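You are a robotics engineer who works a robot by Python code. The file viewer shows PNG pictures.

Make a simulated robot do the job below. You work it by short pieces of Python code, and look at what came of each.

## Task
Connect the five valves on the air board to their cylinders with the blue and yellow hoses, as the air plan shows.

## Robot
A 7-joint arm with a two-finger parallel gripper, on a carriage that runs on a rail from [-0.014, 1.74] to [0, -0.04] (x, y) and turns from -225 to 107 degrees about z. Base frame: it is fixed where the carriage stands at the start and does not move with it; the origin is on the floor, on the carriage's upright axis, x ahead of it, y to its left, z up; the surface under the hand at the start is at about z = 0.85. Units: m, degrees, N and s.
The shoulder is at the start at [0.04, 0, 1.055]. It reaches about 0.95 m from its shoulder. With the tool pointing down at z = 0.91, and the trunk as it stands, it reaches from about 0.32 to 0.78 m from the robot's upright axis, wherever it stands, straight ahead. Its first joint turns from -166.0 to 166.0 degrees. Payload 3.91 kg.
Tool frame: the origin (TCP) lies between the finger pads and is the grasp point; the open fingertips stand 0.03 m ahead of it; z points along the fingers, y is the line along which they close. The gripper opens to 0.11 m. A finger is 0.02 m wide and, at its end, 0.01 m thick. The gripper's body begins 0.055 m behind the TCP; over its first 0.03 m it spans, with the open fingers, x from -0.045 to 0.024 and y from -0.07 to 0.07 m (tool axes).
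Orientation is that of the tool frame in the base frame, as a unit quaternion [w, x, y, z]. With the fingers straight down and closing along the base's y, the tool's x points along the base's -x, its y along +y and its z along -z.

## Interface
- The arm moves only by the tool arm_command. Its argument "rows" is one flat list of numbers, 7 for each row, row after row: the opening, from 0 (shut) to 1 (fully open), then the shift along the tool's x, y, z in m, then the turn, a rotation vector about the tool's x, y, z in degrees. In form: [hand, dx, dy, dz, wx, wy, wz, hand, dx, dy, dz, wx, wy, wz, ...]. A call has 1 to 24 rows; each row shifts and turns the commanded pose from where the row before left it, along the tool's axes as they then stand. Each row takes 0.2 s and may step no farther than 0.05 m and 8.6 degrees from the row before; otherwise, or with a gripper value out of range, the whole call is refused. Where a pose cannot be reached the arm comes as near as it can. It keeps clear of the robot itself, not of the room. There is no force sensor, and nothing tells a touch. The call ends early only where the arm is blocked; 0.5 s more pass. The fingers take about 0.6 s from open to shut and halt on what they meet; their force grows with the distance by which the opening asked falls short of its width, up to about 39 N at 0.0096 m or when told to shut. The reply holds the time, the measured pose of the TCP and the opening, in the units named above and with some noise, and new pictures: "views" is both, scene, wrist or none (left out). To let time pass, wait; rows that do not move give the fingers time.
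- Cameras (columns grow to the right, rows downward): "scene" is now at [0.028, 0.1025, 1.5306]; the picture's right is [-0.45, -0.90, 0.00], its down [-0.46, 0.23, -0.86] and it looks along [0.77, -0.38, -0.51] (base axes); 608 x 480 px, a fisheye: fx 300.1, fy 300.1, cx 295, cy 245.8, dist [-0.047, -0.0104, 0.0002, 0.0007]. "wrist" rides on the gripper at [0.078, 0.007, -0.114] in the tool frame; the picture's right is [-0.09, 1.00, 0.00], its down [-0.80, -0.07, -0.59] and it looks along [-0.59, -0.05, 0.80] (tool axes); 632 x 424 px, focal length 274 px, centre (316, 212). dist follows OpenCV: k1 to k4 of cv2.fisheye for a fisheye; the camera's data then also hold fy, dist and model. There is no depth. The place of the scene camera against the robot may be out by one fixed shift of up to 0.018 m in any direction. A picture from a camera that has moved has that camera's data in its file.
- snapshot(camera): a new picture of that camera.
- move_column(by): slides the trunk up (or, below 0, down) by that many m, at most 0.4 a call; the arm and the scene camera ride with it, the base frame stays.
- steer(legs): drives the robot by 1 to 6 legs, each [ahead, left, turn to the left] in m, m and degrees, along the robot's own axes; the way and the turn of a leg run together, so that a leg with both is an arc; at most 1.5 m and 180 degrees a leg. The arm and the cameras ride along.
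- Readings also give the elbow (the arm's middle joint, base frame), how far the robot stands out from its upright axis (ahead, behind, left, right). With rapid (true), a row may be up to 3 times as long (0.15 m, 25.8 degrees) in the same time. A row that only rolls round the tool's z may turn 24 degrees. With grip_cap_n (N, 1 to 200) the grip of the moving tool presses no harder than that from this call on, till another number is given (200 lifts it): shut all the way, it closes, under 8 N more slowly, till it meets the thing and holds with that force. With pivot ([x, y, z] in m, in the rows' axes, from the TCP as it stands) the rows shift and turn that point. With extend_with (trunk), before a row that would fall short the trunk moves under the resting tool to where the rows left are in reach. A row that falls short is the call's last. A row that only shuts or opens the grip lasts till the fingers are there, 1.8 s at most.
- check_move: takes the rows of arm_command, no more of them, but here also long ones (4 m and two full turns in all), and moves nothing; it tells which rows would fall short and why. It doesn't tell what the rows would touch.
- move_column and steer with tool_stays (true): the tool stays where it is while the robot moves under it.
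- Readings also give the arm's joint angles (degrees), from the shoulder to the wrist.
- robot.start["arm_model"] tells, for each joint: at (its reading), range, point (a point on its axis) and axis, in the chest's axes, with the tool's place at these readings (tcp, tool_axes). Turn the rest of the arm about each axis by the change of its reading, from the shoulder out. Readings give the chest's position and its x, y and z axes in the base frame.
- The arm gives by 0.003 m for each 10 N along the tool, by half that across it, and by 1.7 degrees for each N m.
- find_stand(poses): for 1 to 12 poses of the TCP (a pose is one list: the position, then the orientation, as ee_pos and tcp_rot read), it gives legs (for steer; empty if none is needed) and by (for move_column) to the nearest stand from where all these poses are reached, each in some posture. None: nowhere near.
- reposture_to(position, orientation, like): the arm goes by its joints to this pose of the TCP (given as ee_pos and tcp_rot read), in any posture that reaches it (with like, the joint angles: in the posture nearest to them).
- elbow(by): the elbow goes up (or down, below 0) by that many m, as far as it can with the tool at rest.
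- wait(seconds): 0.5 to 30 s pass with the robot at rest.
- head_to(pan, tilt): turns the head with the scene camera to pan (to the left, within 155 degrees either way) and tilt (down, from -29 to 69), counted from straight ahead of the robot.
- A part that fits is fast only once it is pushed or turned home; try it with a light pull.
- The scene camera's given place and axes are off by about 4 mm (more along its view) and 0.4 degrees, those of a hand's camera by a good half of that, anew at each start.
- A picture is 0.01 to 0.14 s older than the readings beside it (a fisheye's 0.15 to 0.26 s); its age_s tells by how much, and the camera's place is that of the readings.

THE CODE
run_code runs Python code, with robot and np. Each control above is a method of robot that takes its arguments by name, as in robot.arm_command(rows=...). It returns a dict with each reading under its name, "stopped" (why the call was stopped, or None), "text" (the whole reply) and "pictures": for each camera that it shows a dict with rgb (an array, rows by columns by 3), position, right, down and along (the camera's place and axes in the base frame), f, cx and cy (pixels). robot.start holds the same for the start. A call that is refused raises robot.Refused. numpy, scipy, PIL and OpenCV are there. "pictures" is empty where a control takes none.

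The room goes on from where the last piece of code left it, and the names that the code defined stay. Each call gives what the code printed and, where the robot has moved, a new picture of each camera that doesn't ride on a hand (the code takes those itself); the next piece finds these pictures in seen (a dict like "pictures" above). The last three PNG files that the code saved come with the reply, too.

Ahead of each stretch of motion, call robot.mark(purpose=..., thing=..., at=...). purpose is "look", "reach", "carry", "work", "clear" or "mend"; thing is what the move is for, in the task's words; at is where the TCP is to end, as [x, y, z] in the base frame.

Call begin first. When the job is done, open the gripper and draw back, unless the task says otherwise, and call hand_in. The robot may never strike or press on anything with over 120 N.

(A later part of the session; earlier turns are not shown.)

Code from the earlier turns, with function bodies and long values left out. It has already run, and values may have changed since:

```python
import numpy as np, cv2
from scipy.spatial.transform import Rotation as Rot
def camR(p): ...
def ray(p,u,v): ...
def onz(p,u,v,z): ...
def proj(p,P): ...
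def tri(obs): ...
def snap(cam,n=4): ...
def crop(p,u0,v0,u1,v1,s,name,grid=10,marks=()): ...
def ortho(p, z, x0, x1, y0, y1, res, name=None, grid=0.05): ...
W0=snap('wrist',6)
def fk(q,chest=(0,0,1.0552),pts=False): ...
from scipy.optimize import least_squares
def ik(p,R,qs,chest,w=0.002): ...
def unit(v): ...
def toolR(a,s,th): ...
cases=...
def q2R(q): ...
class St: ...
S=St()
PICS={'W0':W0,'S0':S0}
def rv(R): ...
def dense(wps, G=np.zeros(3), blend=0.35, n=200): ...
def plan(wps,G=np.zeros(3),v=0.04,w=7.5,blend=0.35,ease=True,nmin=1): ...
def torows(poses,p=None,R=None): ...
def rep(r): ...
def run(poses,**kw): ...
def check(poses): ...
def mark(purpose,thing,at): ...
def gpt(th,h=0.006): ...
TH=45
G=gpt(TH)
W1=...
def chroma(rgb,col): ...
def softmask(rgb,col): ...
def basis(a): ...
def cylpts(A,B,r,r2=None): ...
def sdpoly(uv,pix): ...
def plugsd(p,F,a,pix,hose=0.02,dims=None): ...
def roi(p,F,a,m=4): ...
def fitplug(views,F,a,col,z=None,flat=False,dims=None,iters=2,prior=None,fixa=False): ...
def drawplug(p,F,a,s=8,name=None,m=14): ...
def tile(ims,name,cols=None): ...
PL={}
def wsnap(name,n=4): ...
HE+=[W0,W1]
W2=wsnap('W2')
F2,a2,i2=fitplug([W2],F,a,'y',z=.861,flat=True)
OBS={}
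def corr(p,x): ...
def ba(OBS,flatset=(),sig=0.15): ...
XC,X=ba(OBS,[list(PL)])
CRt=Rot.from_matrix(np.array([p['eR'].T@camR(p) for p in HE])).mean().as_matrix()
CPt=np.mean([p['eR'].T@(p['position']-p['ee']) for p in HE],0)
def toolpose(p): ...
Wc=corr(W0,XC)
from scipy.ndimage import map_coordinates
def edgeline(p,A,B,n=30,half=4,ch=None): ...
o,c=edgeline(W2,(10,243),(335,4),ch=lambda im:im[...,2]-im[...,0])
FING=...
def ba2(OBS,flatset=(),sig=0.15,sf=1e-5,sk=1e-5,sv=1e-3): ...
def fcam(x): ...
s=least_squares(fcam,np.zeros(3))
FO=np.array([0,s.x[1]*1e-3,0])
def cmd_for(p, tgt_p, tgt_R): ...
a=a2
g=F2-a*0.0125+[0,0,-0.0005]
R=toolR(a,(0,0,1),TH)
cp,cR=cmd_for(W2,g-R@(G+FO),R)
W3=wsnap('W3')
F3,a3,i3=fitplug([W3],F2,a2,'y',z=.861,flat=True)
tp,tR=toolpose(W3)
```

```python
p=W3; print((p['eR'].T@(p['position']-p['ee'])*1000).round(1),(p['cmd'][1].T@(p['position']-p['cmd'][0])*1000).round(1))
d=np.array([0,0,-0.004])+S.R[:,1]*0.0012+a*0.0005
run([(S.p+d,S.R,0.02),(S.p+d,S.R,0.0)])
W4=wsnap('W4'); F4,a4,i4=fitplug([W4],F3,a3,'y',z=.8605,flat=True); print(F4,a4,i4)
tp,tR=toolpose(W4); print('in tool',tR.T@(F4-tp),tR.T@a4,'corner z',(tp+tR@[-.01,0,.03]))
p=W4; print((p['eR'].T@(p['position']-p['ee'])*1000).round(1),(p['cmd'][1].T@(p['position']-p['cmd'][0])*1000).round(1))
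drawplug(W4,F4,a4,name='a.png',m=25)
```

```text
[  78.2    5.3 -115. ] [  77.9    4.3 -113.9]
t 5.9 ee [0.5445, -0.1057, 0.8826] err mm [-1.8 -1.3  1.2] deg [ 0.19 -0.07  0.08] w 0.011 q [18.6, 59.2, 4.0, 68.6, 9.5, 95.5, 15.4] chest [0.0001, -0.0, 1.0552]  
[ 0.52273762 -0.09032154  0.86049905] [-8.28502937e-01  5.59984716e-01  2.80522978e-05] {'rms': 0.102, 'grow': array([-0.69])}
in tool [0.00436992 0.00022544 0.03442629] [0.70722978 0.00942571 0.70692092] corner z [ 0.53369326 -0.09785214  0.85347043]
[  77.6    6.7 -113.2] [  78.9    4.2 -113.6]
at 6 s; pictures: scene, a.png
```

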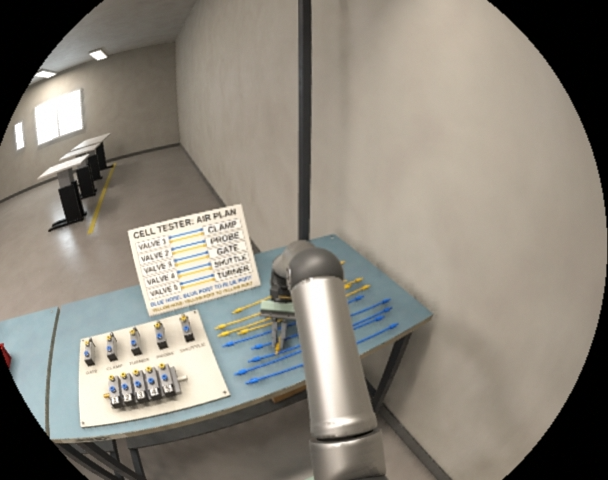

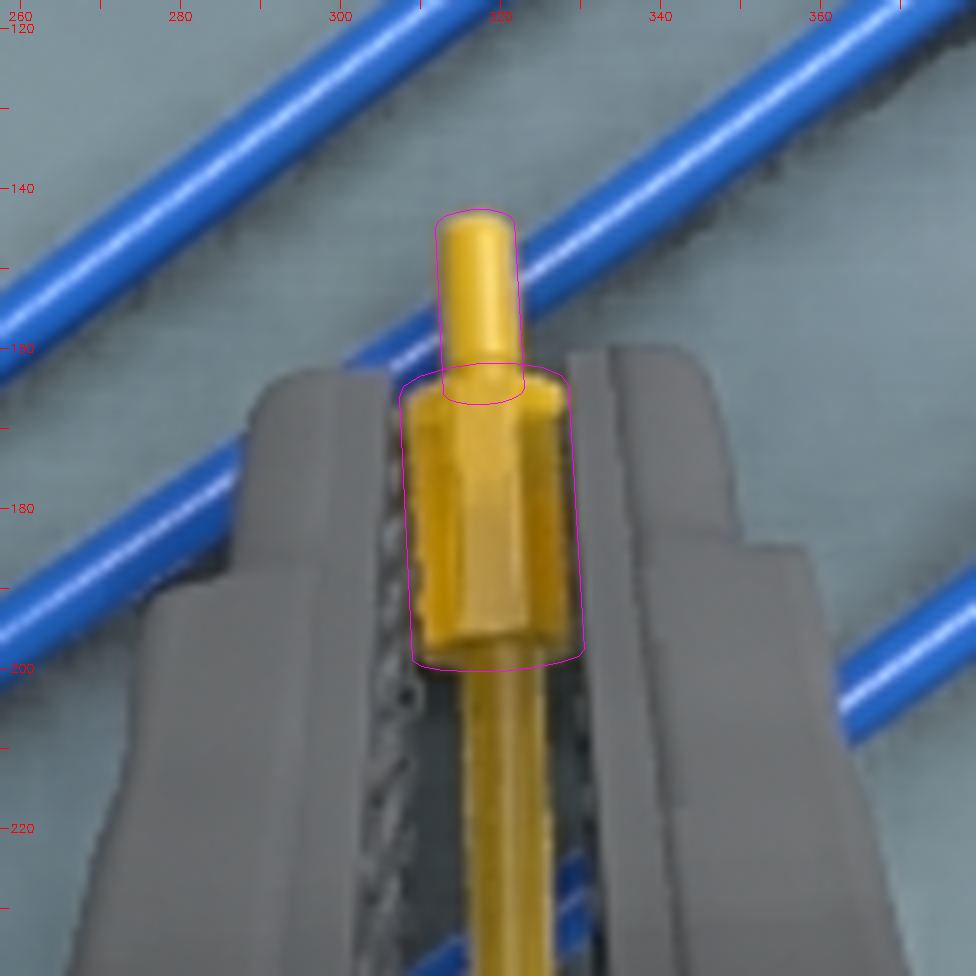

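```python
RS=0.0061
PL['B4']=(None,np.array([0.5585,-0.0365,.856]),unit([0.03,1,0]))
OBS={}
vis={'B1':'01234','B2':'01234','B3':'01234','B4':'0234','B5':'01234','Y3':'0123','Y4':'012'}
for k,(F0_,F1_,a_) in PL.items():
    col=k[0].lower(); OBS[k]=[]
    for c in vis[k]:
        nm='W'+c; p=PICS[nm]; uv=proj(p,F1_+a_*0.013)
        if not(8<uv[0]<624 and 8<uv[1]<300): continue
        Fi,ai,ii=fitplug([p],F1_,a_,col,z=.856,flat=True); OBS[k].append((nm,*proj(p,Fi-ai*0.004))); print(k,nm,Fi.round(4)[:2],ii['rms'],end=' | ')
    print()
OBS['Yb']=[]
for nm in ('W0','W1','W2','W3'):
    p=PICS[nm]; Fi,ai,ii=fitplug([p],F2,a2,'y',z=.861,flat=True); OBS['Yb'].append((nm,*proj(p,Fi-ai*0.004)))
ba2(OBS,[list(PL)],sv=0.6); ba2(OBS,[list(PL)],sv=0.6,sf=1,sk=1)
crop(W4,0,0,632,424,2,'w.png',grid=50)
```

```text
B1 W0 [0.4528 0.0211] 0.104 | B1 W1 [0.453  0.0201] 0.082 | B1 W2 [0.4524 0.0185] 0.109 | 
B2 W0 [0.4917 0.0395] 0.095 | B2 W1 [0.4918 0.0378] 0.119 | B2 W2 [0.491  0.0358] 0.113 | 
B3 W0 [ 0.5183 -0.0125] 0.093 | B3 W1 [ 0.5182 -0.0133] 0.11 | B3 W2 [ 0.5171 -0.0151] 0.093 | B3 W3 [ 0.5181 -0.0143] 0.112 | B3 W4 [ 0.517  -0.0136] 0.099 | 
B5 W0 [0.6033 0.0393] 0.086 | B5 W1 [0.6029 0.0376] 0.085 | B5 W2 [0.6014 0.0353] 0.131 | B5 W3 [0.6028 0.0358] 0.153 | B5 W4 [0.6017 0.0356] 0.158 | 
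Y3 W0 [0.6484 0.0401] 0.089 | Y3 W1 [0.648  0.0388] 0.086 | Y3 W2 [0.6462 0.0366] 0.107 | 
Y4 W0 [0.682  0.0406] 0.189 | Y4 W1 [0.6816 0.0389] 0.086 | 
B4 W0 [ 0.5599 -0.0353] 0.083 | B4 W2 [ 0.5583 -0.0381] 0.273 | B4 W3 [ 0.5594 -0.0377] 0.15 | B4 W4 [ 0.5586 -0.0377] 0.158 | 
corr [ 0.83 -0.06 -1.31 -0.14 -0.13 -0.41  0.    0.  ] cost 43.3 views [[0.09, -0.12, 0.04, 0.05, -0.06, 0.1], [-0.18, 0.03, -0.09, 0.04, -0.08, 0.03], [0.46, 0.04, -0.31, 0.03, 0.05, 0.07], [-0.1, -0.1, 0.22, 0.05, -0.05, -0.09], [-0.22, 0.14, 0.06, -0.2, 0.12, -0.17]]
{'B1': [0.4516, 0.0156, 0.8554], 'B2': [0.4906, 0.0335, 0.8553], 'B3': [0.5171, -0.0177, 0.8556], 'B5': [0.6021, 0.0339, 0.855], 'Y3': [0.6475, 0.0353, 0.8553], 'Y4': [0.6813, 0.0356, 0.8553], 'B4': [0.5589, -0.0408, 0.8553], 'Yb': [0.5265, -0.0925, 0.8593]}
corr [ 1.07  0.15 -1.6  -0.1  -0.06 -0.39  0.48  0.22] cost 42.8 views [[0.11, -0.13, 0.02, 0.06, -0.04, 0.09], [-0.19, 0.02, -0.08, 0.04, -0.09, 0.03], [0.46, 0.09, -0.33, 0.04, 0.04, 0.08], [-0.1, -0.11, 0.23, 0.05, -0.05, -0.09], [-0.22, 0.14, 0.06, -0.2, 0.13, -0.17]]
{'B1': [0.4523, 0.0155, 0.8553], 'B2': [0.4911, 0.0334, 0.8552], 'B3': [0.5176, -0.0176, 0.8556], 'B5': [0.6023, 0.0337, 0.855], 'Y3': [0.6475, 0.0351, 0.8552], 'Y4': [0.6811, 0.0353, 0.8553], 'B4': [0.5593, -0.0407, 0.8552], 'Yb': [0.5269, -0.0922, 0.8592]}
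at 6 s; pictures: w.png
```

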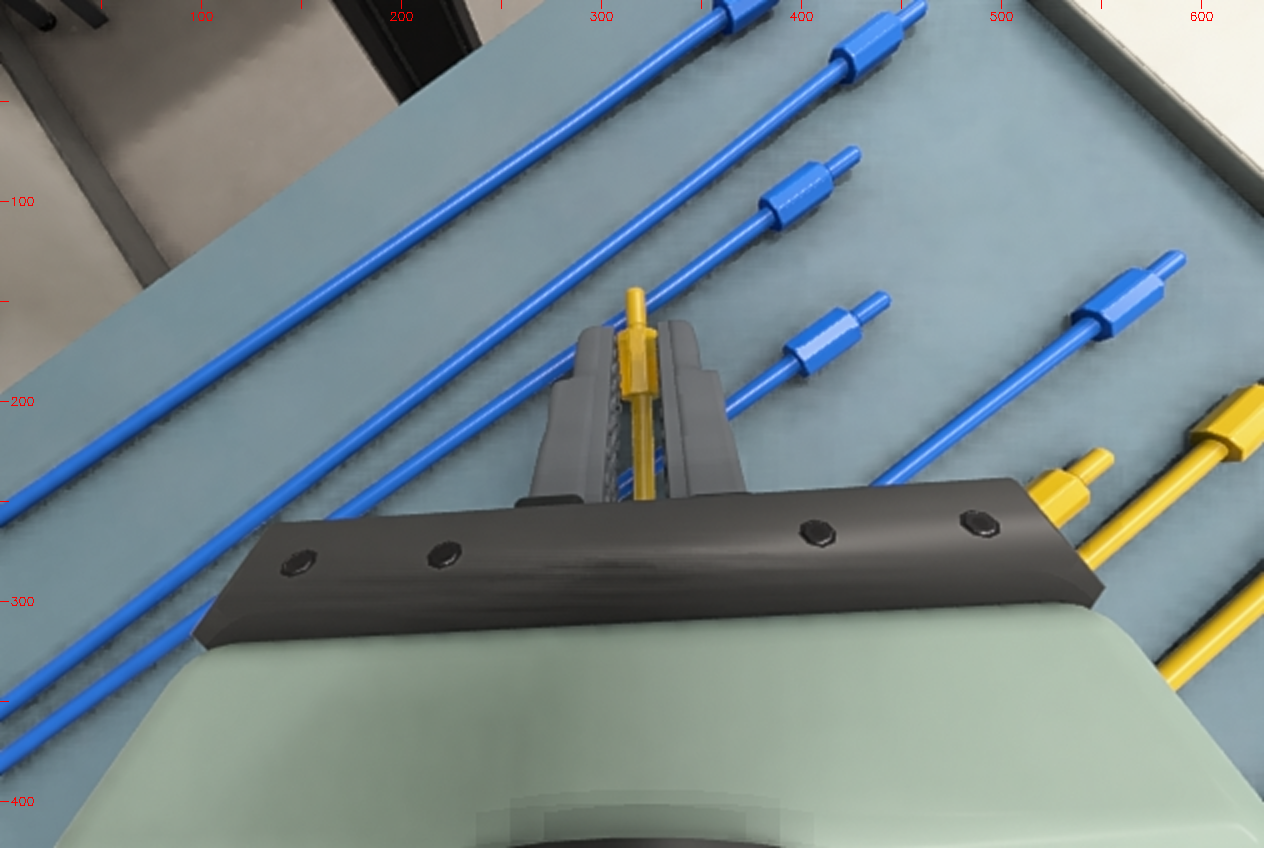

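```python
cases.update({'V5b':((.51,.23,.915),(0,0,-1),(-1,0,0)),'V5y':((.555,.23,.915),(0,0,-1),(-1,0,0)),'CL f':((.72,.39,.915),(0,0,-1),(-1,0,0)),'PR fr':((.72,.22,.915),(0,0,-1),(-1,-1,0))})
for cy,cz in [(0.12,1.055),(0.12,0.97),(0.12,0.9),(0.18,0.97)]:
    print(cy,cz)
    for k,(g_,a_,s_) in cases.items():
        if k=='bent': continue
        R_=toolR(a_,s_,45); q,e=ik(np.array(g_)-R_@G,R_,[0,30,0,80,0,60,0],(0,cy,cz),w=0.02); print('  ',k,q.round(0),round(e,1))
```

```text
0.12 1.055
   Y5 [25. 86. 11. 12. 28. 99. 61.] 35.4
   Y4 [23. 66.  6. 54. 37. 80. 57.] 0.0
   B1 [ 27.  41.  -6. 109.  45.  67.  25.] 0.0
   V3 [  15.   38.   52.  127. -118.   48.  125.] 0.1
   V1b [ -10.   33.   38.  126. -108.   46.  133.] 0.1
   GATE fl [-46.  77. -27.  26. -19.  75.  90.] 0.0
   GATE r [ -1.  70.  39.  48.   8.  56. -81.] 0.0
   SH r [  28.   68.   38.   53.   10.   73. -103.] 0.0
   p2 [ -3.  44. -11. 104. -58.  45. -48.] 0.0
   p2b [ 13.  67. -12.  53. -41.  53. -83.] 0.0
   V5b [-28.  20.  -9. 140.  28. -26.  -9.] 0.0
   V5y [-29.  24. -13. 133.  24. -21.  -7.] 0.0
   CL f [-51.  50. -35.  89.  11.   7.  26.] 0.0
   PR fr [ 35.  55.  51.  93. -14.  15. -44.] 0.0
0.12 0.97
   Y5 [ 25.  80.  11.  12.  29. 104.  65.] 36.8
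   Y4 [23. 60.  5. 54. 37. 86. 61.] 0.0
   B1 [ 25.  31.  -9. 109.  43.  75.  32.] 0.0
   V3 [-11.  16.  20. 125. -95.  25. 114.] 0.1
   V1b [-29.  17.  15. 123. -86.  32. 115.] 0.1
   GATE fl [-43.  76. -24.  13. -21.  86.  83.] 0.8
   GATE r [ -3.  64.  37.  44.  11.  63. -77.] 0.0
   SH r [ 27.  62.  36.  49.  14.  80. -99.] 0.0
   p2 [ -0.  34.  -8. 104. -55.  52. -57.] 0.0
   p2b [ 14.  61. -10.  52. -40.  59. -89.] 0.0
   V5b [  11.    8.   33.  138. -113.   19.  126.] 0.1
   V5y [  17.   14.   38.  130. -108.   22.  117.] 0.1
   CL f [-50.  42. -33.  87.  -2.  16.  33.] 0.0
   PR fr [ 35.  46.  50.  91.  -2.  23. -48.] 0.0
0.12 0.9
   Y5 [ 25.  75.  11.  12.  31. 107.  68.] 43.0
   Y4 [23. 56.  6. 50. 37. 92. 67.] 0.0
   B1 [ 23.  25. -12. 106.  41.  82.  38.] 0.0
   V3 [-26.   8.   2. 121. -65.  22.  84.] 0.1
   V1b [-32.  10.  10. 119. -66.  33.  94.] 0.1
   GATE fl [-43.  71. -24.  12. -22.  89.  80.] 9.9
   GATE r [ -6.  61.  33.  35.  14.  71. -73.] 0.0
   SH r [ 24.  59.  34.  42.  16.  88. -95.] 0.0
   p2 [  1.  27.  -6. 101. -52.  58. -65.] 0.0
   p2b [ 14.  57. -10.  48. -38.  64. -95.] 0.0
   V5b [ -6.  -2.  14. 133. -66.  15.  80.] 0.1
   V5y [-18.   4.  -0. 126. -63.  14.  75.] 0.1
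   CL f [-44.  35. -25.  83. -14.  25.  39.] 0.0
   PR fr [ 31.  38.  45.  87.  11.  31. -54.] 0.0
0.18 0.97
   Y5 [ 29.  80.   7.  12.  32. 103.  61.] 55.7
   Y4 [27. 65.  7. 42. 34. 93. 62.] 0.0
   B1 [ 30.  35. -10. 102.  39.  80.  30.] 0.0
   V3 [   9.   14.   32.  129. -105.   22.  117.] 0.1
   V1b [-16.  13.  21. 130. -94.  28. 119.] 0.1
   GATE fl [-48.  61. -30.  47. -19.  67.  86.] 0.0
   GATE r [  4.  61.  39.  51.  11.  63. -81.] 0.0
   SH r [  28.   65.   33.   41.   14.   88. -102.] 0.0
   p2 [  5.  35. -10. 102. -56.  48. -61.] 0.0
   p2b [ 19.  66. -11.  41. -36.  60. -97.] 0.0
   V5b [-17.   5.  -7. 140.  33. -11. -26.] 0.1
   V5y [-26.  11. -20. 133.  19.  -8. -11.] 0.0
   CL f [-44.  38. -30.  93.   1.  11.  25.] 0.0
   PR fr [ 41.  47.  52.  90.   1.  27. -56.] 0.0
at 6 s; pictures: none, as the robot has not moved
```

```python
def tR_(yaw,pitch):
    # yaw: direction in which the tool points (0=+x), pitch: lean from straight down
    return Rot.from_euler('z',yaw,degrees=True).as_matrix()@Rot.from_euler('y',-pitch,degrees=True).as_matrix()@np.diag([-1,1,-1.])
print(np.allclose(tR_(0,45),toolR((0,0,-1),(-1,0,0),45)))
ps=plan([(S.p+[0,0,0.06],S.R,0),(np.array([0.50,0.04,1.12]),tR_(0,8),0)],G); check(ps)
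mark('carry','yellow hose',[0.50,0.18,1.12])
run(ps)
r=robot.steer(legs=[[0,0.14,0]]); print(r['text'])
def resync(r,dp):
    S.p=S.p+dp; rep(r)
c0=np.array(S.last['chest position']); resync(r,np.array(r['chest position'])-c0)
r=robot.head_to(pan=3,tilt=44); S.last=r
W5=wsnap('W5'); crop(W5,0,0,632,424,2,'w.png',grid=50)
```

```text
True
11 every row is in reach
t 8.6 ee [0.5, 0.0406, 1.1204] err mm [0.  0.6 0.4] deg [0.23 0.09 0.02] w 0.011 q [5.3, 7.5, 11.7, 105.3, -2.6, 59.5, 7.4] chest [0.0003, -0.0, 1.0552]  
time_s: 10.3
ee_pos: [0.499, 0.1787, 1.1206]
tcp_rot: [0.068, 0.001, 0.998, 0.002]
width: 0.011
joint angles: [5.4, 7.5, 11.7, 105.3, -2.5, 59.5, 7.2]
elbow: [0.1268, 0.1364, 1.4283]
trunk travel left (down, up): [-0.5, 0.09]
robot x, y, heading: [-0.0012, 0.1406, 0.0]
stands out: [0.536, 0.209, 1.811, 0.39]
chest position: [-0.0014, 0.1403, 1.055]
chest axes: [[1.0, 0.0, 0.0], [0.0, 1.0, -0.0001], [0.0, 0.0001, 1.0]]
head pan, tilt: [-26.4, 30.8]
t 10.3 ee [0.499, 0.1787, 1.1206] err mm [ 0.7 -1.6  0.8] deg [ 0.24  0.2  -0.1 ] w 0.011 q [5.4, 7.5, 11.7, 105.3, -2.5, 59.5, 7.2] chest [-0.0014, 0.1403, 1.055]
at 12 s; pictures: scene, w.png
```

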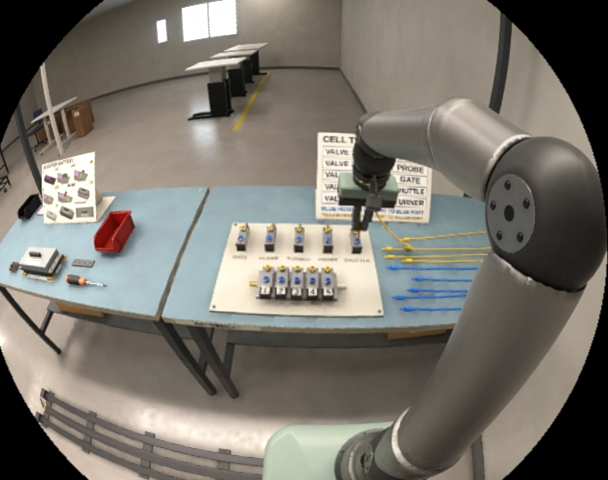

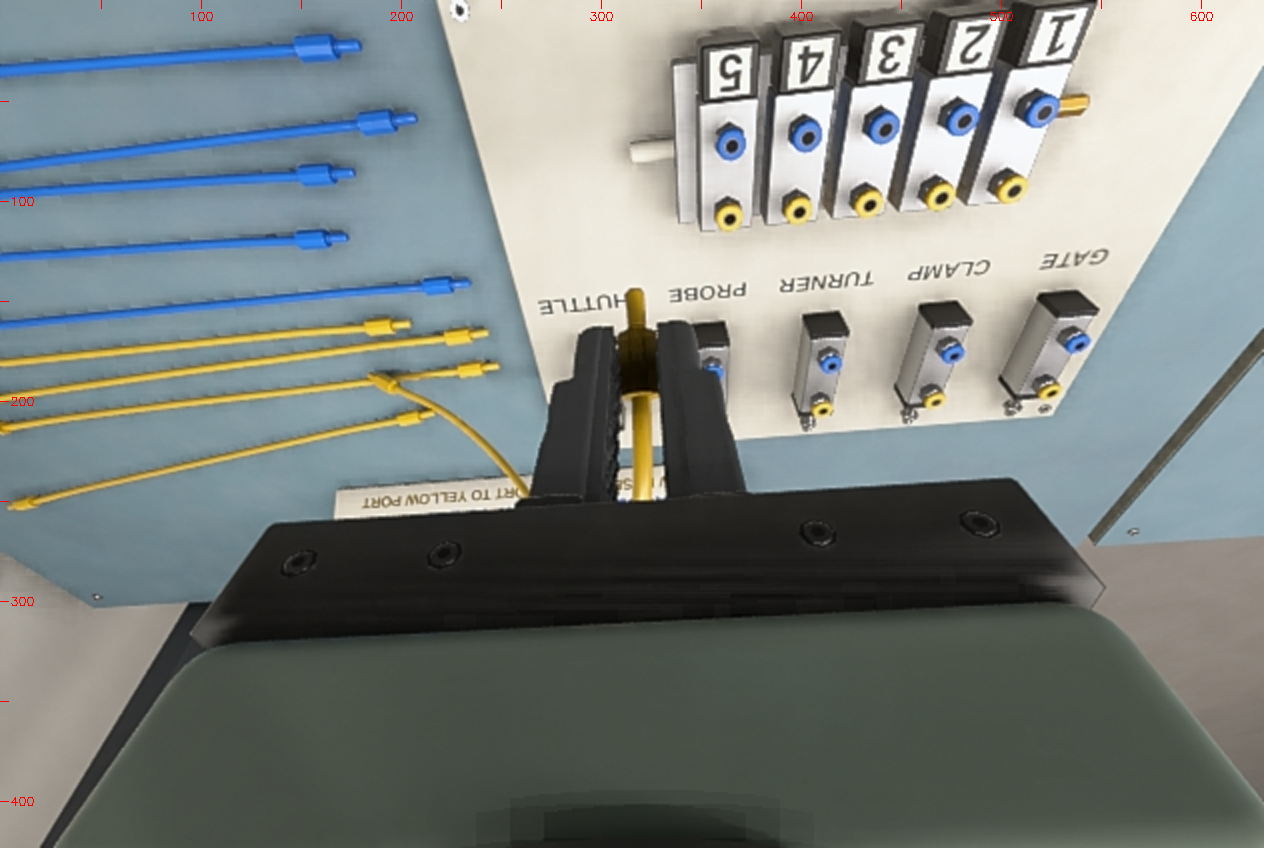

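```python
S5=PICS['S5']=snap('scene',6)
crop(S5,300,120,500,320,6,'a.png'); crop(W5,335,0,555,125,6,'b.png'); crop(W5,160,140,560,260,4,'c.png')
```

```text
at 12 s; pictures: a.png, b.png, c.png
```

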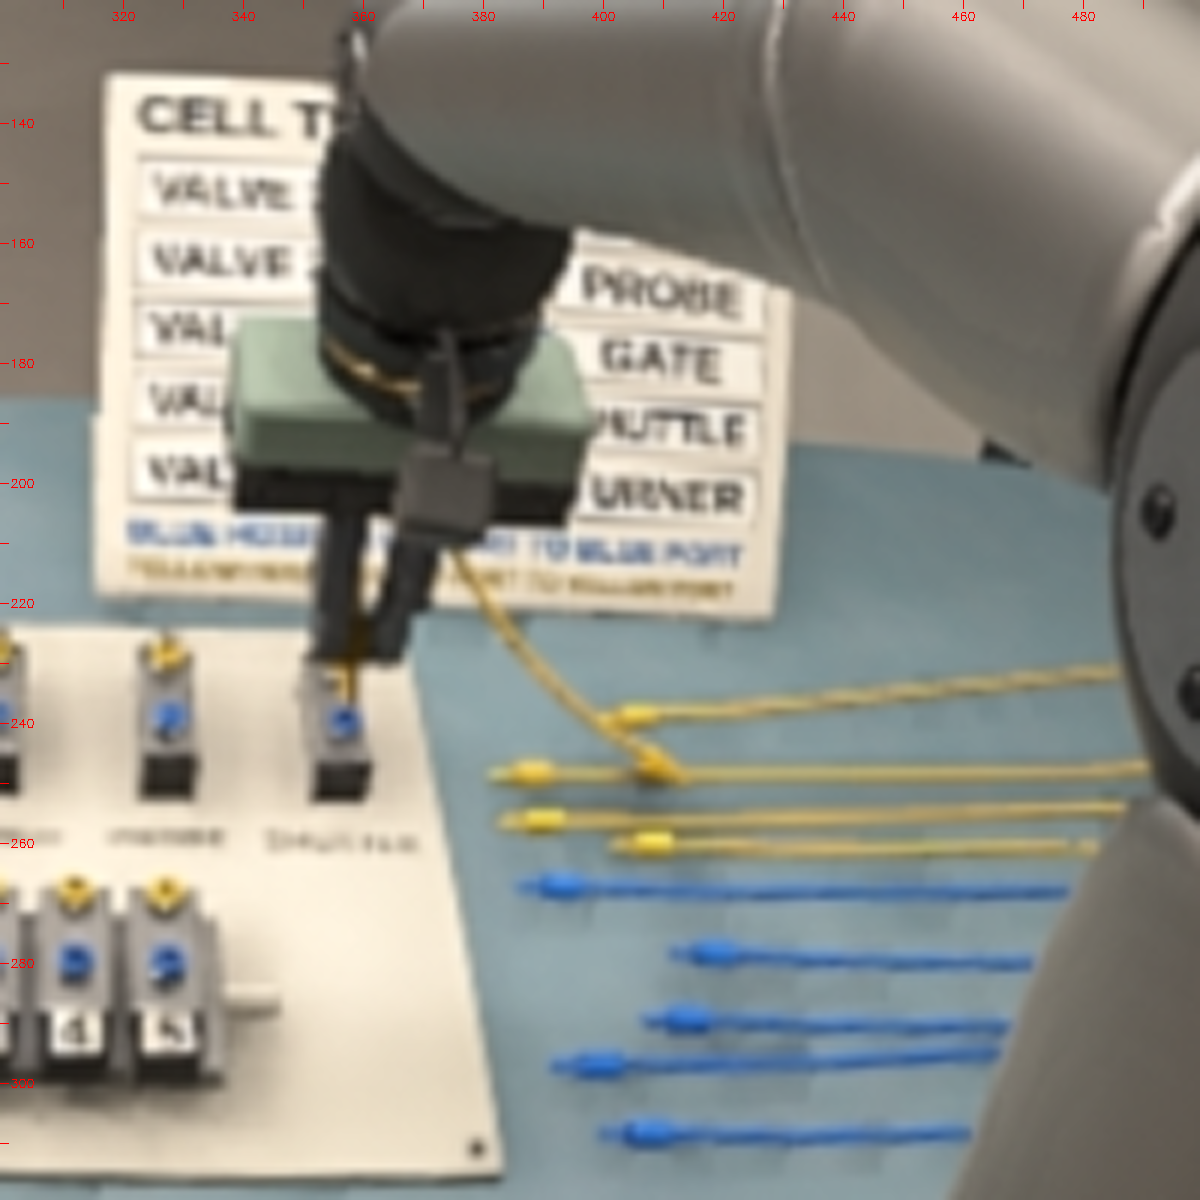

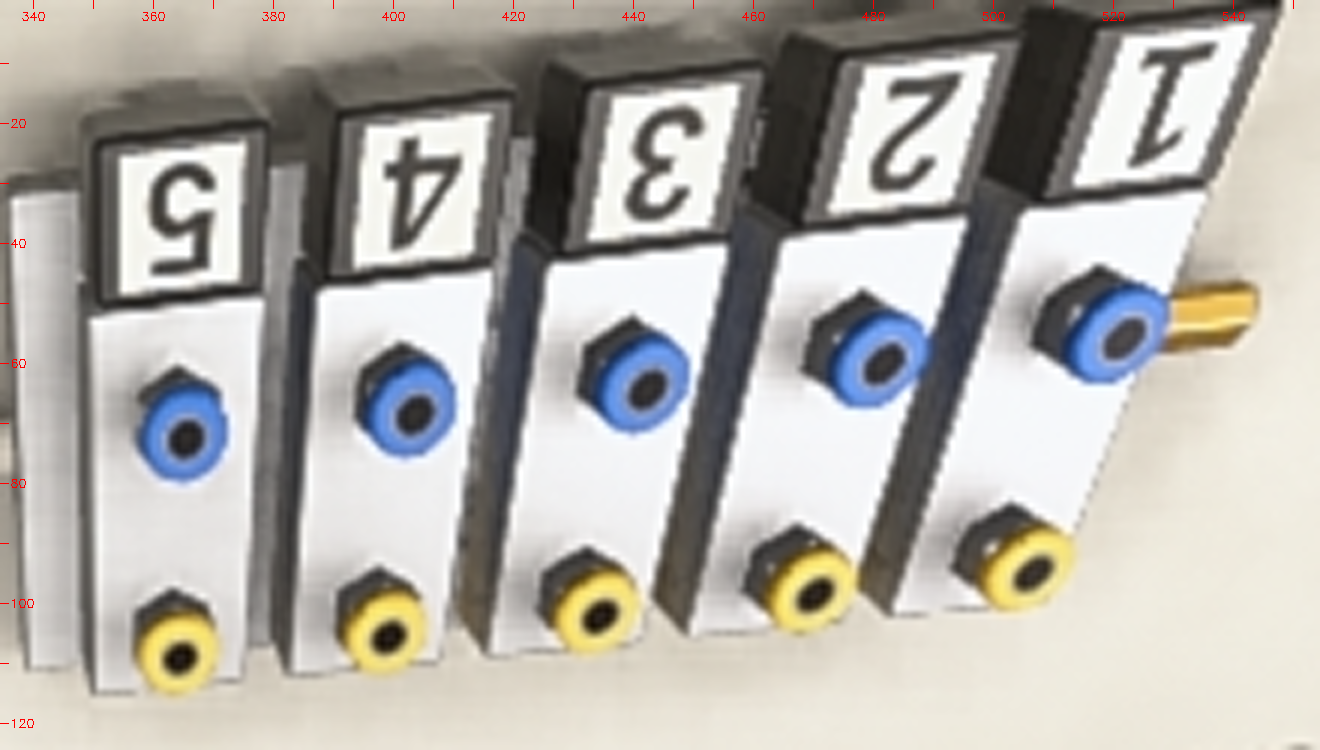

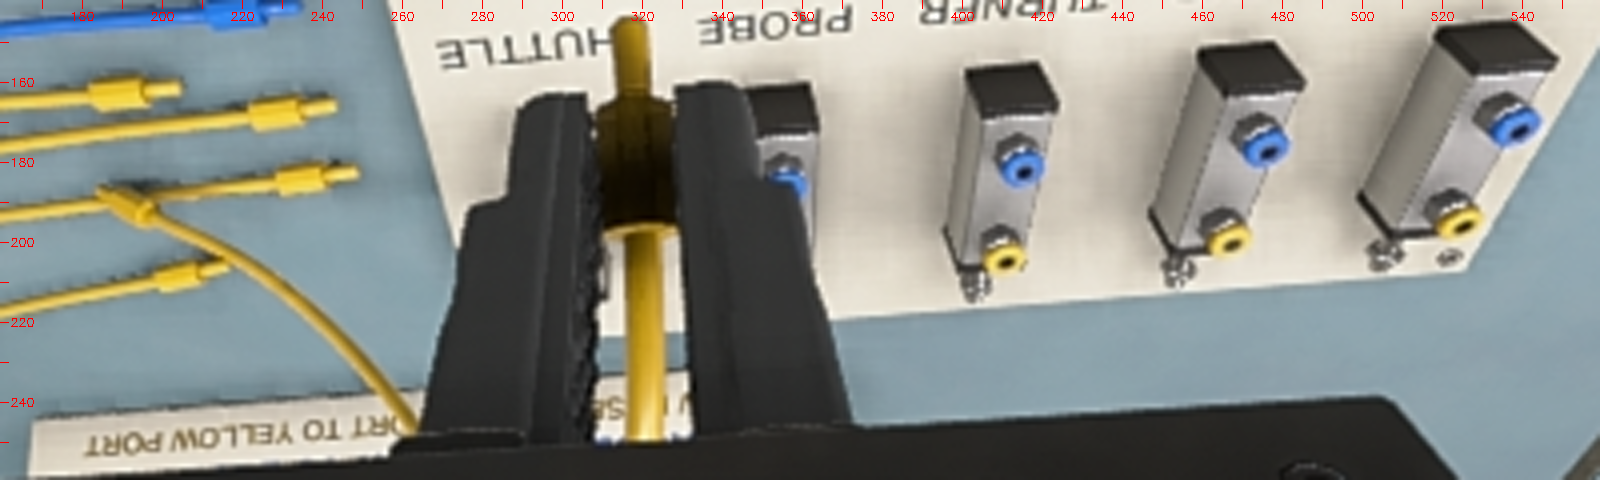

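```python
CYL=['GATE','CLAMP','TURNER','PROBE','SHUTTLE']
zp=0.905
man={'V5b':(365.3,72.5),'V4b':(403.3,68.3),'V3b':(442,64.2),'V2b':(481.3,60.2),'V1b':(521.3,56),'V5y':(364.2,109),'V4y':(398.7,105.5),'V3y':(434,102),'V2y':(470,98.2),'V1y':(506.3,94.7),
'TURNERb':(414.8,182.3),'TURNERy':(411,204.5),'CLAMPb':(476.3,176.7),'CLAMPy':(467.3,199.8),'GATEb':(539,171.3),'GATEy':(524.3,195)}
PORT={k:onz(W5,*v,zp) for k,v in man.items()}
for c in 'by':
    d=PORT['TURNER'+c]-PORT['CLAMP'+c]; PORT['PROBE'+c]=PORT['TURNER'+c]+d; PORT['SHUTTLE'+c]=PORT['TURNER'+c]+2*d
for k,v in PORT.items(): print(k,v.round(4))
def portpatch(p,P,half=0.014,res=0.0002):
    xs=np.arange(-half,half+1e-9,res); Y,X=np.meshgrid(xs,xs)
    uv=proj(p,np.stack([P[0]+X,P[1]+Y,np.full_like(X,P[2])],-1)).astype(np.float32)
    return cv2.remap(p['rgb'],uv[...,0],uv[...,1],cv2.INTER_CUBIC),xs
def findport(p,P,col,srch=0.006):
    res=0.0002; im,xs=portpatch(p,P,0.0062+srch,res); ch=im[...,2 if col=='b' else 0].astype(np.float32)
    t=np.arange(-30,31)*res; rr=np.hypot(*np.meshgrid(t,t))
    hole=np.clip((0.0032-rr)/0.0006+.5,0,1); m=np.clip((0.0058-rr)/0.0006+.5,0,1)
    T=(-(hole-(hole*m).sum()/m.sum())*m).astype(np.float32); T/=(T*(1-hole)).sum()
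    c=cv2.matchTemplate(ch,T,cv2.TM_CCORR)
    cm=cv2.matchTemplate(softmask(im,col).astype(np.float32),(((rr>.004)&(rr<.006))/((rr>.004)&(rr<.006)).sum()).astype(np.float32),cv2.TM_CCORR)
    c2=c*(cm>0.55); i,j=np.unravel_index(c2.argmax(),c.shape)
    if not(0<i<c.shape[0]-1 and 0<j<c.shape[1]-1) or c2[i,j]<=0: return None,0,0
    di=0.5*(c[i-1,j]-c[i+1,j])/(c[i-1,j]-2*c[i,j]+c[i+1,j]); dj=0.5*(c[i,j-1]-c[i,j+1])/(c[i,j-1]-2*c[i,j]+c[i,j+1])
    if abs(di)>1 or abs(dj)>1: return None,0,0
    Q=np.array([P[0]+xs[30]+(i+di)*res,P[1]+xs[30]+(j+dj)*res,P[2]]); return Q,float(c[i,j]),float(cm[i,j])
POBS={k:[] for k in PORT}
def addports(nm,keys=None,srch=0.006,minc=70,show=True,p=None):
    p=PICS[nm] if p is None else p; out=[]
    for k in (keys or PORT):
        POBS[k]=[o for o in POBS[k] if o[0]!=nm]
        uv=proj(p,PORT[k])
        if (PORT[k]-p['position'])@p['along']<0.03 or not(6<uv[0]<626 and 6<uv[1]<262-0.05*uv[0]-8): continue
        Q,c,cm=findport(p,PORT[k],k[-1],srch)
        if Q is None or c<minc: out.append(k+':-'); continue
        POBS[k].append((nm,*proj(p,Q))); out.append('%s:%s c%d'%(k,((Q-PORT[k])[:2]*1000).round(1),c))
    if show: print(nm,' | '.join(out))
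addports('W5'); addports('W0',srch=0.01)
for k in ('SHUTTLEb','SHUTTLEy','PROBEb','PROBEy'): print(k,POBS[k])
crop(S5,230,215,370,305,9,'a.png',marks=[proj(S5,v) for v in PORT.values()])
```

```text
V5b [0.509  0.2358 0.905 ]
V4b [0.5085 0.2764 0.905 ]
V3b [0.5082 0.3172 0.905 ]
V2b [0.508 0.358 0.905]
V1b [0.5077 0.3989 0.905 ]
V5y [0.5497 0.236  0.905 ]
V4y [0.5492 0.2765 0.905 ]
V3y [0.5489 0.3174 0.905 ]
V2y [0.5483 0.3583 0.905 ]
V1y [0.5481 0.3992 0.905 ]
TURNERb [0.6681 0.3145 0.905 ]
TURNERy [0.7131 0.3158 0.905 ]
CLAMPb [0.6665 0.4025 0.905 ]
CLAMPy [0.7118 0.4029 0.905 ]
GATEb [0.6654 0.4899 0.905 ]
GATEy [0.7104 0.4888 0.905 ]
PROBEb [0.6698 0.2266 0.905 ]
SHUTTLEb [0.6714 0.1386 0.905 ]
PROBEy [0.7144 0.2288 0.905 ]
SHUTTLEy [0.7157 0.1418 0.905 ]
W5 V5b:[0.2 0.3] c151 | V4b:[0.4 0.4] c147 | V3b:[0.3 0.5] c146 | V2b:[0.1 0.6] c152 | V1b:[0.  0.5] c139 | V5y:[0.4 0.4] c175 | V4y:[0.4 0.8] c174 | V3y:[0.5 0.7] c174 | V2y:[0.7 0.7] c170 | V1y:[0.6 0.7] c158 | TURNERb:[0.9 1.4] c110 | TURNERy:[1.6 0.5] c130 | CLAMPb:[2.  1.4] c104 | CLAMPy:[2.4 1.2] c115 | GATEb:[2.5 1.7] c107 | GATEy:[3.  3.1] c127 | PROBEb:- | SHUTTLEb:- | PROBEy:- | SHUTTLEy:-
W0 PROBEb:[0.3 0.4] c75 | SHUTTLEb:- | PROBEy:[ 1.5 -1.6] c104
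SHUTTLEb []
SHUTTLEy []
PROBEb [('W0', np.float64(621.0858132433019), np.float64(204.31211989069016))]
PROBEy [('W0', np.float64(607.6251210172479), np.float64(223.74092024087494))]
at 12 s; pictures: a.png
```

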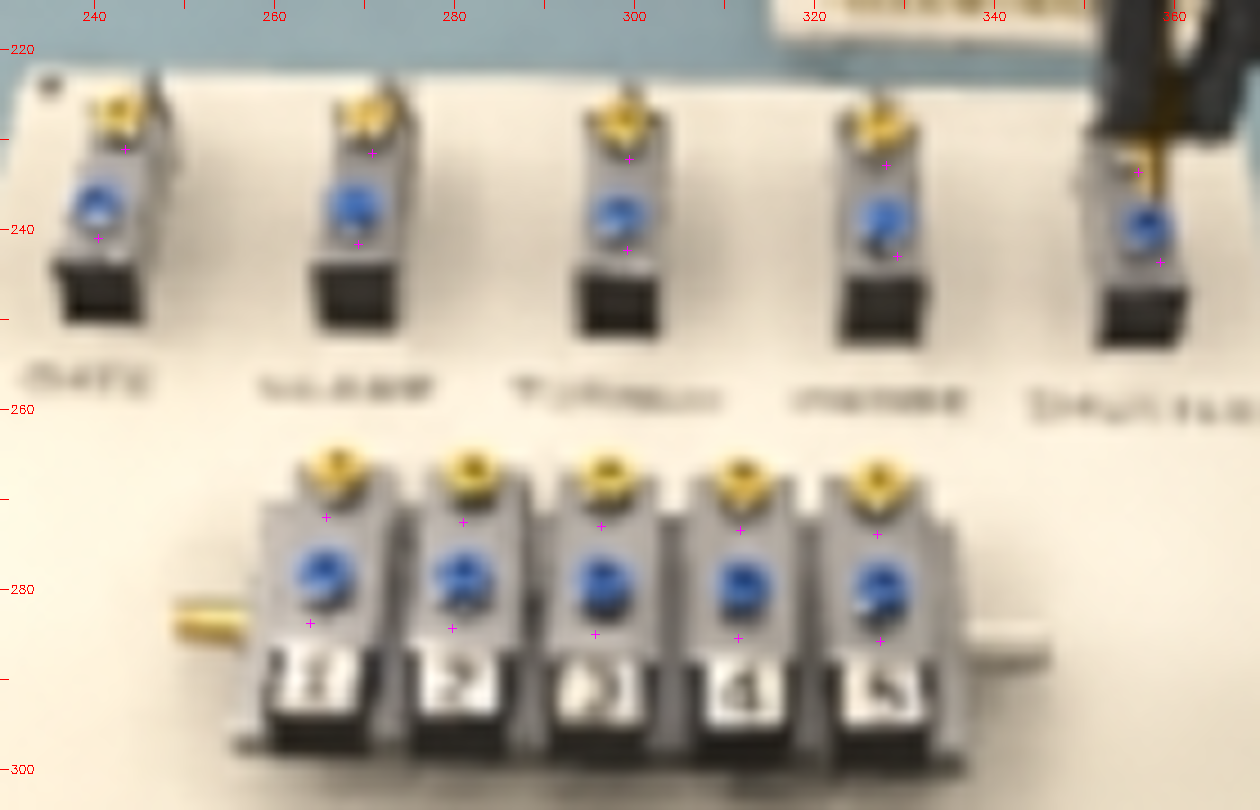

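```python
sm={'GATEy':(118,110),'CLAMPy':(368,113),'TURNERy':(622,116),'PROBEy':(881,123),'GATEb':(99,199),'CLAMPb':(355,203),'TURNERb':(622,209),'PROBEb':(885,214),'SHUTTLEb':(1148,222),'V1y':(339,462),'V2y':(474,467),'V3y':(609,470),'V4y':(743,473),'V5y':(879,477),'V1b':(325,567),'V2b':(464,570),'V3b':(603,574),'V4b':(742,578),'V5b':(883,582)}
SOBS=[(k,'S5',230+x/9-.5,215+y/9-.5) for k,(x,y) in sm.items()]
sm0={'GATEy':(137,343),'CLAMPy':(313,301),'TURNERy':(498,254),'PROBEy':(701,199),'SHUTTLEy':(908,143),'GATEb':(131,428),'CLAMPb':(313,386),'TURNERb':(508,339),'PROBEb':(713,284),'SHUTTLEb':(930,226),'V1y':(330,617),'V2y':(426,596),'V3y':(526,574),'V4y':(630,549),'V5y':(736,521),'V1b':(338,708),'V2b':(437,688),'V3b':(541,666),'V4b':(647,643),'V5b':(757,615)}
SOBS+=[(k,'S0',70+x/8-.5,300+y/8-.5) for k,(x,y) in sm0.items()]
addports('W0',srch=0.006,minc=50)
def board(b):
    c,s=np.cos(np.radians(b[0])),np.sin(np.radians(b[0])); ex=np.array([c,s,0]); ey=np.array([-s,c,0]); o={}
    for i in range(5):
        for j,cc in enumerate('by'):
            o['V%d%s'%(i+1,cc)]=(b[1:4]+ey*(2-i)*b[4]+ex*j*b[5])*1e-3
            o[CYL[i]+cc]=(b[6:9]+ey*(2-i)*b[9]+ex*j*b[10])*1e-3
    return o
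B0=np.array([0,508,315,910,40,40,668,315,905,88,45.])
def corrS(p,x):
    q=corr(p,x[:6]); q['position']=q['position']+x[6:9]*1e-3; return q
def pjk(C,X,k):
    uv=(proj(C,X)-[316,212])/274; return uv*(1+k[0]*.01+k[1]*.01*(uv**2).sum(-1,keepdims=True))*274+[316,212]
SV=np.array([.4,.4,.4,.08,.08,.08])
def fullba(verbose=True,sk=(1e-3,1e-3),useplugs=True,sig=0.2):
    global XC,XS,B0,PORT,VC,KK
    names=sorted({o[0] for v in POBS.values() for o in v}|({o[0] for v in OBS.values() for o in v} if useplugs else set())); nv=len(names)
    ks=list(OBS) if useplugs else []; X0=np.array([tri([(PICS[n],u,v) for n,u,v in OBS[k]])[0] for k in ks]).reshape(-1,3)
    pk=list(PORT); byv={n:([(pk.index(k),o[1],o[2]) for k in pk for o in POBS[k] if o[0]==n]+[(20+i,o[1],o[2]) for i,k in enumerate(ks) for o in OBS[k] if o[0]==n]) for n in names}
    byv={n:(np.array([o[0] for o in v]),np.array([o[1:] for o in v])) for n,v in byv.items()}
    bys={n:(np.array([pk.index(o[0]) for o in SOBS if o[1]==n]),np.array([o[2:] for o in SOBS if o[1]==n])) for n in {o[1] for o in SOBS}}
    fl=[i for i,k in enumerate(ks) if k!='Yb']
    def f(x,det=False):
        bd=board(B0+x[17:28]); X=np.r_[np.array([bd[k] for k in pk]),X0+x[28+6*nv:].reshape(-1,3)*1e-3]; r=[]
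        for i,n in enumerate(names):
            e=pjk(corr(PICS[n],x[:6]+x[28+6*i:34+6*i]),X[byv[n][0]],x[6:8])-byv[n][1]; r.append(e.ravel()/sig)
            if det: print(n,len(e),'rms %.2f max %.2f'%(np.sqrt((e**2).mean()),np.abs(e).max()),x[28+6*i:34+6*i].round(2))
        for n,(ii,uv) in bys.items():
            e=proj(corrS(PICS[n],x[8:17]),X[ii])-uv; r.append(e.ravel()/0.7)
            if det: print(n,'rms %.2f'%np.sqrt((e**2).mean()))
        r+=[x[:3]/2.5,x[3:6]/0.3,x[6:8]/sk,x[8:11]/4,x[11:14]/.4,x[14:17]/12,(x[28:28+6*nv].reshape(-1,6)/SV).ravel()]
        if fl: zz=X[20:][fl,2]; r.append((zz-zz.mean())/0.0003)
        if det and fl: print('plug z',X[20:,2].round(4))
        return np.concatenate(r)
    s=least_squares(f,np.zeros(28+6*nv+3*len(ks)),x_scale='jac',loss='soft_l1',f_scale=1.5,max_nfev=60); x=s.x
    if verbose: f(x,True)
    sd=np.sqrt(np.diag(np.linalg.inv(s.jac.T@s.jac)))
    XC=x[:6]; KK=x[6:8]; XS=x[8:17]; B0=B0+x[17:28]; PORT=board(B0); VC={n:x[28+6*i:34+6*i] for i,n in enumerate(names)}
    print('XC',XC.round(2),sd[:6].round(2),'K',KK.round(2),'XS',XS.round(2),'\nB',B0.round(2),sd[17:28].round(2),'cost',2*s.cost,len(s.fun)-len(x))
fullba()
```

```text
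W0 PROBEb:[0.3 0.4] c75 | SHUTTLEb:- | PROBEy:[ 1.5 -1.6] c104
W0 10 rms 0.11 max 0.25 [ 0.03 -0.01  0.04  0.01 -0.05  0.07]
W1 7 rms 0.08 max 0.15 [-0.19  0.05 -0.02  0.   -0.06  0.02]
W2 7 rms 0.09 max 0.18 [ 0.47 -0.03 -0.22  0.    0.08  0.05]
W3 4 rms 0.07 max 0.13 [-0.14 -0.21  0.23  0.02 -0.04 -0.07]
W4 3 rms 0.33 max 0.66 [-0.06  0.26 -0.06 -0.09  0.05 -0.08]
W5 16 rms 0.03 max 0.09 [ 0.02 -0.07 -0.02  0.02  0.01  0.  ]
S5 rms 0.13
S0 rms 0.19
plug z [0.8561 0.856  0.8563 0.8557 0.856  0.856  0.856  0.8599]
XC [ 1.29 -0.55 -2.12 -0.06 -0.18 -0.14] [2.07 1.19 1.79 0.16 0.14 0.13] K [ 0. -0.] XS [  2.26   2.14  -5.74  -0.31  -0.08   0.22 -11.51   1.12   0.29] 
B [5.6000e-01 5.0504e+02 3.1566e+02 9.1109e+02 4.0100e+01 4.0160e+01
 6.7028e+02 3.1746e+02 9.0212e+02 8.8500e+01 4.6250e+01] [0.17 1.49 2.46 2.84 0.34 0.36 2.1  2.34 1.91 0.47 0.35] cost 43.79023253043691 144
at 12 s; pictures: none, as the robot has not moved
```

```python
def CW(nm):
    return corr(PICS[nm],XC+VC.get(nm,0))
def CS(p): return corrS(p,XS)
def dens(pts,n=200):
    pts=np.array(pts,float); s=np.r_[0,np.cumsum(np.linalg.norm(np.diff(pts,axis=0),axis=1))]
    from scipy.interpolate import CubicSpline
    return CubicSpline(s,pts)(np.linspace(0,s[-1],n))
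wp=np.array([(100,190),(152,213),(220,247),(290,298),(360,366),(412,428)])/4+[159.5,139.5]
sp=np.array([(685,778),(640,755),(600,722),(550,678),(500,618),(455,552)])/6+[299.5,119.5]
cw,cs=CW('W5'),CS(S5); wd=dens(wp); H3=[]
for u,v in sp:
    best=min((tri([(cs,u,v),(cw,*w)]) for w in wd[::2]),key=lambda t:np.abs(t[1]).sum()); print(best[0].round(3),np.abs(best[1]).sum().round(2)); H3.append(best[0])
tp,tR=toolpose(W5); Fh=tp+tR@np.array([0.0044,0,0.0344]); ah=tR@unit([1,0,1]); print(Fh,ah)
# rod fit: shooting with tip force
def rod(P0,t0,M0,Ft,Lg,L=0.445,n=60,mend=0.06):
    # units: weight per length =1, EI=Lg^3 ; Ft: force on tip; mend: plug weight as hose length
    ds=L/n; P=P0.copy(); t=t0.copy(); M=M0.copy(); out=[P.copy()]
    for i in range(n):
        Fi=Ft+np.array([0,0,-(L-(i+.5)*ds+mend)]); t=Rot.from_rotvec(M/Lg**3*ds/2).apply(t); P=P+t*ds; M=M-np.cross(t*ds,Fi); t=Rot.from_rotvec(M/Lg**3*ds/2).apply(t); out.append(P.copy())
    M=M-np.cross(t*0.033,Ft)-np.cross(t*0.012,[0,0,-mend]); out.append(P+t*0.033)
    return np.array(out),M
def pl_dist(poly,q):
    A=poly[:-1];B=poly[1:];d=B-A; t=np.clip(((q-A)*d).sum(1)/(d*d).sum(1),0,1); return np.linalg.norm(A+d*t[:,None]-q,axis=1).min()
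for Lg in (0.06,0.08,0.1,0.12,0.15):
    def f(x):
        c,M=rod(Fh-ah*0.02,-ah,x[:3]*0.01,x[3:6]*0.1,Lg); a_=proj(cw,c); b_=proj(cs,c)
        return np.r_[M/Lg**3*3,a_[-1]-wp[0],b_[-1]-sp[0],[pl_dist(a_,q) for q in wp[1:]],[pl_dist(b_,q) for q in sp[1:]]]
    s=min((least_squares(f,[0,m,0,0,0,1],max_nfev=40) for m in (Lg**3*1500,Lg**3*2500)),key=lambda s:s.cost); print(Lg,round(s.cost,1),s.x.round(2),rod(Fh-ah*0.02,-ah,s.x[:3]*0.01,s.x[3:6]*0.1,Lg)[0][::10].round(3).tolist())
```

```text
[ 0.679 -0.058  0.86 ] 1.85
[ 0.679 -0.027  0.877] 0.15
[0.654 0.012 0.922] 0.08
[0.652 0.046 0.952] 0.02
[0.6   0.096 1.03 ] 0.0
[0.435 0.17  1.189] 0.0
[0.49880866 0.18128129 1.08649201] [-0.60104463  0.00297249 -0.79920993]
0.06 352.6 [ 0.83  1.26 -0.59 -0.39 -1.23 -0.03] [[0.511, 0.181, 1.102], [0.558, 0.139, 1.119], [0.537, 0.192, 1.108], [0.538, 0.18, 1.137], [0.497, 0.155, 1.156], [0.538, 0.156, 1.12], [0.531, 0.101, 1.072]]
0.08 882.1 [ 1.57  1.39 -0.54 -0.76  1.08  1.9 ] [[0.511, 0.181, 1.102], [0.554, 0.139, 1.093], [0.55, 0.083, 1.048], [0.532, 0.049, 1.095], [0.537, 0.111, 1.123], [0.555, 0.152, 1.073], [0.54, 0.097, 1.047]]
0.1 59.1 [ 1.56  3.83 -0.93  0.83 -2.38 -1.22] [[0.511, 0.181, 1.102], [0.575, 0.162, 1.098], [0.638, 0.175, 1.082], [0.602, 0.177, 1.119], [0.577, 0.127, 1.074], [0.584, 0.078, 1.019], [0.6, 0.025, 0.969]]
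0.12 32.6 [ 3.61  6.54 -2.57  2.39 -6.29 -5.79] [[0.511, 0.181, 1.102], [0.569, 0.151, 1.096], [0.628, 0.144, 1.058], [0.612, 0.163, 1.093], [0.588, 0.11, 1.053], [0.598, 0.061, 0.999], [0.616, 0.011, 0.947]]
0.15 442.7 [ 5.26 10.78 -5.36  0.39 -7.94 -8.36] [[0.511, 0.181, 1.102], [0.566, 0.146, 1.1], [0.585, 0.1, 1.047], [0.588, 0.045, 0.997], [0.586, -0.024, 0.996], [0.594, 0.004, 1.039], [0.598, 0.022, 0.974]]
at 12 s; pictures: none, as the robot has not moved
```

```python
from scipy.optimize import minimize
LH=0.445; NS=18; DS=LH/NS
def chain(th,P0,R0):
    # R0: frame at the rear of first sleeve, z along the hose
    Rr=Rot.from_rotvec(th).as_matrix(); Rs=[R0]; P=[P0]
    for i in range(NS+1):
        Rs.append(Rs[-1]@Rr[i]); P.append(P[-1]+Rs[-1][:,2]*(DS if i<NS else 0.033))
    return np.array(P),np.array(Rs)
KJ=np.r_[2,np.ones(NS-1),2]/DS
def relax(th,P0,R0,Lg,tipP=None,tipR=None,mend=0.08,floor=None,kt=1.0,maxiter=400,kp=1.0):
    EI=Lg**3; wt=np.r_[0,np.full(NS-1,DS),DS/2+mend*.6,mend*.4]; Kx=KJ[:,None]*np.array([1,1,kt])
    def E(x):
        t=x.reshape(-1,3); P,Rs=chain(t,P0,R0); e=.5*(Kx*t*t).sum()+(wt*P[:,2]).sum()/EI; Fg=np.zeros_like(P); Fg[:,2]=wt/EI; Tq=np.zeros(3)
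        fz=(np.full(len(P),0.856) if floor is None else floor(P)); pen=np.minimum(P[:,2]-fz,0); e+=.5*3e4*(pen**2).sum(); Fg[:,2]+=3e4*pen
        if tipP is not None: d=P[-1]-tipP; e+=.5*1e5*kp*d@d; Fg[-1]+=1e5*kp*d
        if tipR is not None: w=rv(Rs[-1]@tipR.T); e+=.5*500*w@w; Tq=500*w
        Fc=np.cumsum(Fg[::-1],0)[::-1]; Mc=np.cumsum(np.cross(P,Fg)[::-1],0)[::-1]
        M=Mc[1:]-np.cross(P[:-1],Fc[1:])+Tq; Ml=np.einsum('nji,nj->ni',Rs[:-1],M)
        an=np.linalg.norm(t,axis=1,keepdims=True)+1e-9; c1=(1-np.cos(an))/an**2; c2=(an-np.sin(an))/an**3
        gl=Ml-c1*np.cross(t,Ml)+c2*np.cross(t,np.cross(t,Ml))
        return e,(gl+Kx*t).ravel()
    s=minimize(E,th.ravel(),jac=True,method='L-BFGS-B',options=dict(maxiter=maxiter,maxcor=30)); th=s.x.reshape(-1,3)
    return th,*chain(th,P0,R0)
def frame(z,x): z=unit(z); x=unit(np.array(x,float)-z*(z@np.array(x,float))); return np.array([x,np.cross(z,x),z]).T
for Lg in (0.06,0.08,0.1,0.12,0.15,0.2):
    th=np.zeros((NS+1,3)); th[:,1]=0.12; R0=frame(-ah,(1,-0.5,-1))
    best=None
    for zt in (0.854,0.87,0.89):
        tipP=onz(cw,*wp[0],zt); t_,P,Rs=relax(th,Fh-ah*0.02,R0,Lg,tipP=tipP,floor=lambda P:np.full(len(P),.85)); a_=proj(cw,P); b_=proj(cs,P)
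        print(Lg,zt,np.round([pl_dist(a_,q) for q in wp],1),np.round([pl_dist(b_,q) for q in sp],1),P[[4,9,14,18]].round(2).tolist())
```

```text
0.06 0.854 [ 1.7 12.6 29.2 49.4 64.1 55.5] [ 1.8  7.9 15.8 26.  24.3 16.9] [[0.57, 0.17, 1.04], [0.58, 0.14, 0.92], [0.62, 0.06, 0.85], [0.67, -0.03, 0.85]]
0.06 0.87 [ 2.  13.1 30.1 50.8 67.5 58.2] [ 1.9  7.1 15.3 26.  24.3 17.3] [[0.57, 0.17, 1.04], [0.58, 0.15, 0.92], [0.62, 0.07, 0.84], [0.66, -0.02, 0.85]]
0.06 0.89 [ 2.3 13.5 30.9 51.9 70.3 60. ] [ 2.9  5.7 14.1 25.  24.3 17.6] [[0.57, 0.18, 1.04], [0.58, 0.16, 0.92], [0.61, 0.08, 0.84], [0.64, -0.01, 0.87]]
0.08 0.854 [ 0.8 11.4 26.6 45.7 59.6 50.6] [ 1.4  7.1 14.6 24.2 24.3 16.6] [[0.58, 0.17, 1.06], [0.61, 0.14, 0.94], [0.64, 0.06, 0.86], [0.67, -0.03, 0.85]]
0.08 0.87 [ 1.1 12.  27.8 47.4 65.  54.8] [ 1.6  6.5 14.3 24.5 24.3 16.9] [[0.58, 0.17, 1.06], [0.6, 0.15, 0.94], [0.63, 0.07, 0.85], [0.66, -0.02, 0.86]]
0.08 0.89 [ 1.3 12.5 28.9 49.1 69.3 58. ] [ 2.8  5.2 13.4 24.  24.3 17.1] [[0.58, 0.18, 1.06], [0.6, 0.16, 0.94], [0.62, 0.08, 0.85], [0.65, -0.01, 0.87]]
0.1 0.854 [ 0.7 10.1 23.4 40.3 51.  43.8] [ 1.3  6.4 13.1 21.4 22.5 16.3] [[0.59, 0.17, 1.08], [0.63, 0.14, 0.96], [0.65, 0.07, 0.87], [0.67, -0.03, 0.85]]
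0.1 0.87 [ 0.7 10.3 23.9 41.3 61.1 52.7] [ 1.4  5.6 12.6 21.5 24.3 16.8] [[0.59, 0.17, 1.08], [0.63, 0.15, 0.96], [0.65, 0.08, 0.87], [0.66, -0.02, 0.86]]
0.1 0.89 [ 0.8 10.4 24.3 42.  62.7 59.6] [ 2.7  4.3 11.5 20.9 24.3 17.1] [[0.59, 0.18, 1.08], [0.63, 0.17, 0.96], [0.64, 0.09, 0.87], [0.65, -0.01, 0.88]]
0.12 0.854 [ 0.4  5.6 13.1 22.7 30.6 31.2] [ 1.2  3.6  7.5 11.5 14.5 13.1] [[0.6, 0.17, 1.1], [0.65, 0.13, 1.0], [0.67, 0.06, 0.9], [0.68, -0.03, 0.86]]
0.12 0.87 [ 0.4  5.9 13.9 24.7 36.2 41.1] [ 1.3  3.1  7.5 12.6 17.8 16.7] [[0.6, 0.18, 1.1], [0.66, 0.15, 1.0], [0.67, 0.08, 0.9], [0.67, -0.02, 0.87]]
0.12 0.89 [ 0.5  6.2 14.6 26.3 39.9 49.1] [ 2.7  2.3  7.1 13.1 19.9 17. ] [[0.6, 0.18, 1.1], [0.66, 0.17, 1.0], [0.67, 0.09, 0.9], [0.66, -0.0, 0.89]]
0.15 0.854 [ 0.2  2.8  6.4  8.5  9.8 10.7] [1.  1.5 2.4 3.7 4.2 4.4] [[0.6, 0.16, 1.12], [0.67, 0.11, 1.04], [0.69, 0.04, 0.94], [0.69, -0.03, 0.87]]
0.15 0.87 [0.2 2.4 5.2 6.1 5.6 4.9] [1.3 1.4 1.9 2.6 2.4 1.9] [[0.6, 0.17, 1.13], [0.68, 0.12, 1.05], [0.7, 0.05, 0.95], [0.68, -0.02, 0.89]]
0.15 0.89 [0.2 1.8 3.9 3.4 1.2 1.1] [2.7 1.3 1.4 1.4 0.4 0.9] [[0.6, 0.17, 1.13], [0.69, 0.14, 1.05], [0.7, 0.07, 0.96], [0.67, -0.01, 0.9]]
0.2 0.854 [ 0.1  8.8 20.1 30.  38.1 42.6] [ 0.7  4.6  8.3 12.9 16.1 15.4] [[0.59, 0.15, 1.13], [0.66, 0.08, 1.07], [0.69, 0.01, 0.96], [0.68, -0.04, 0.88]]
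0.2 0.87 [ 0.1  9.2 20.8 31.2 39.9 44.9] [ 1.3  4.4  8.5 13.4 17.1 15.7] [[0.59, 0.15, 1.14], [0.67, 0.09, 1.08], [0.69, 0.02, 0.98], [0.68, -0.03, 0.9]]
0.2 0.89 [ 0.   9.4 21.2 31.9 40.7 46. ] [ 2.8  3.9  8.3 13.5 17.5 16. ] [[0.59, 0.16, 1.15], [0.68, 0.1, 1.1], [0.7, 0.03, 1.0], [0.67, -0.02, 0.92]]
at 12 s; pictures: none, as the robot has not moved
```

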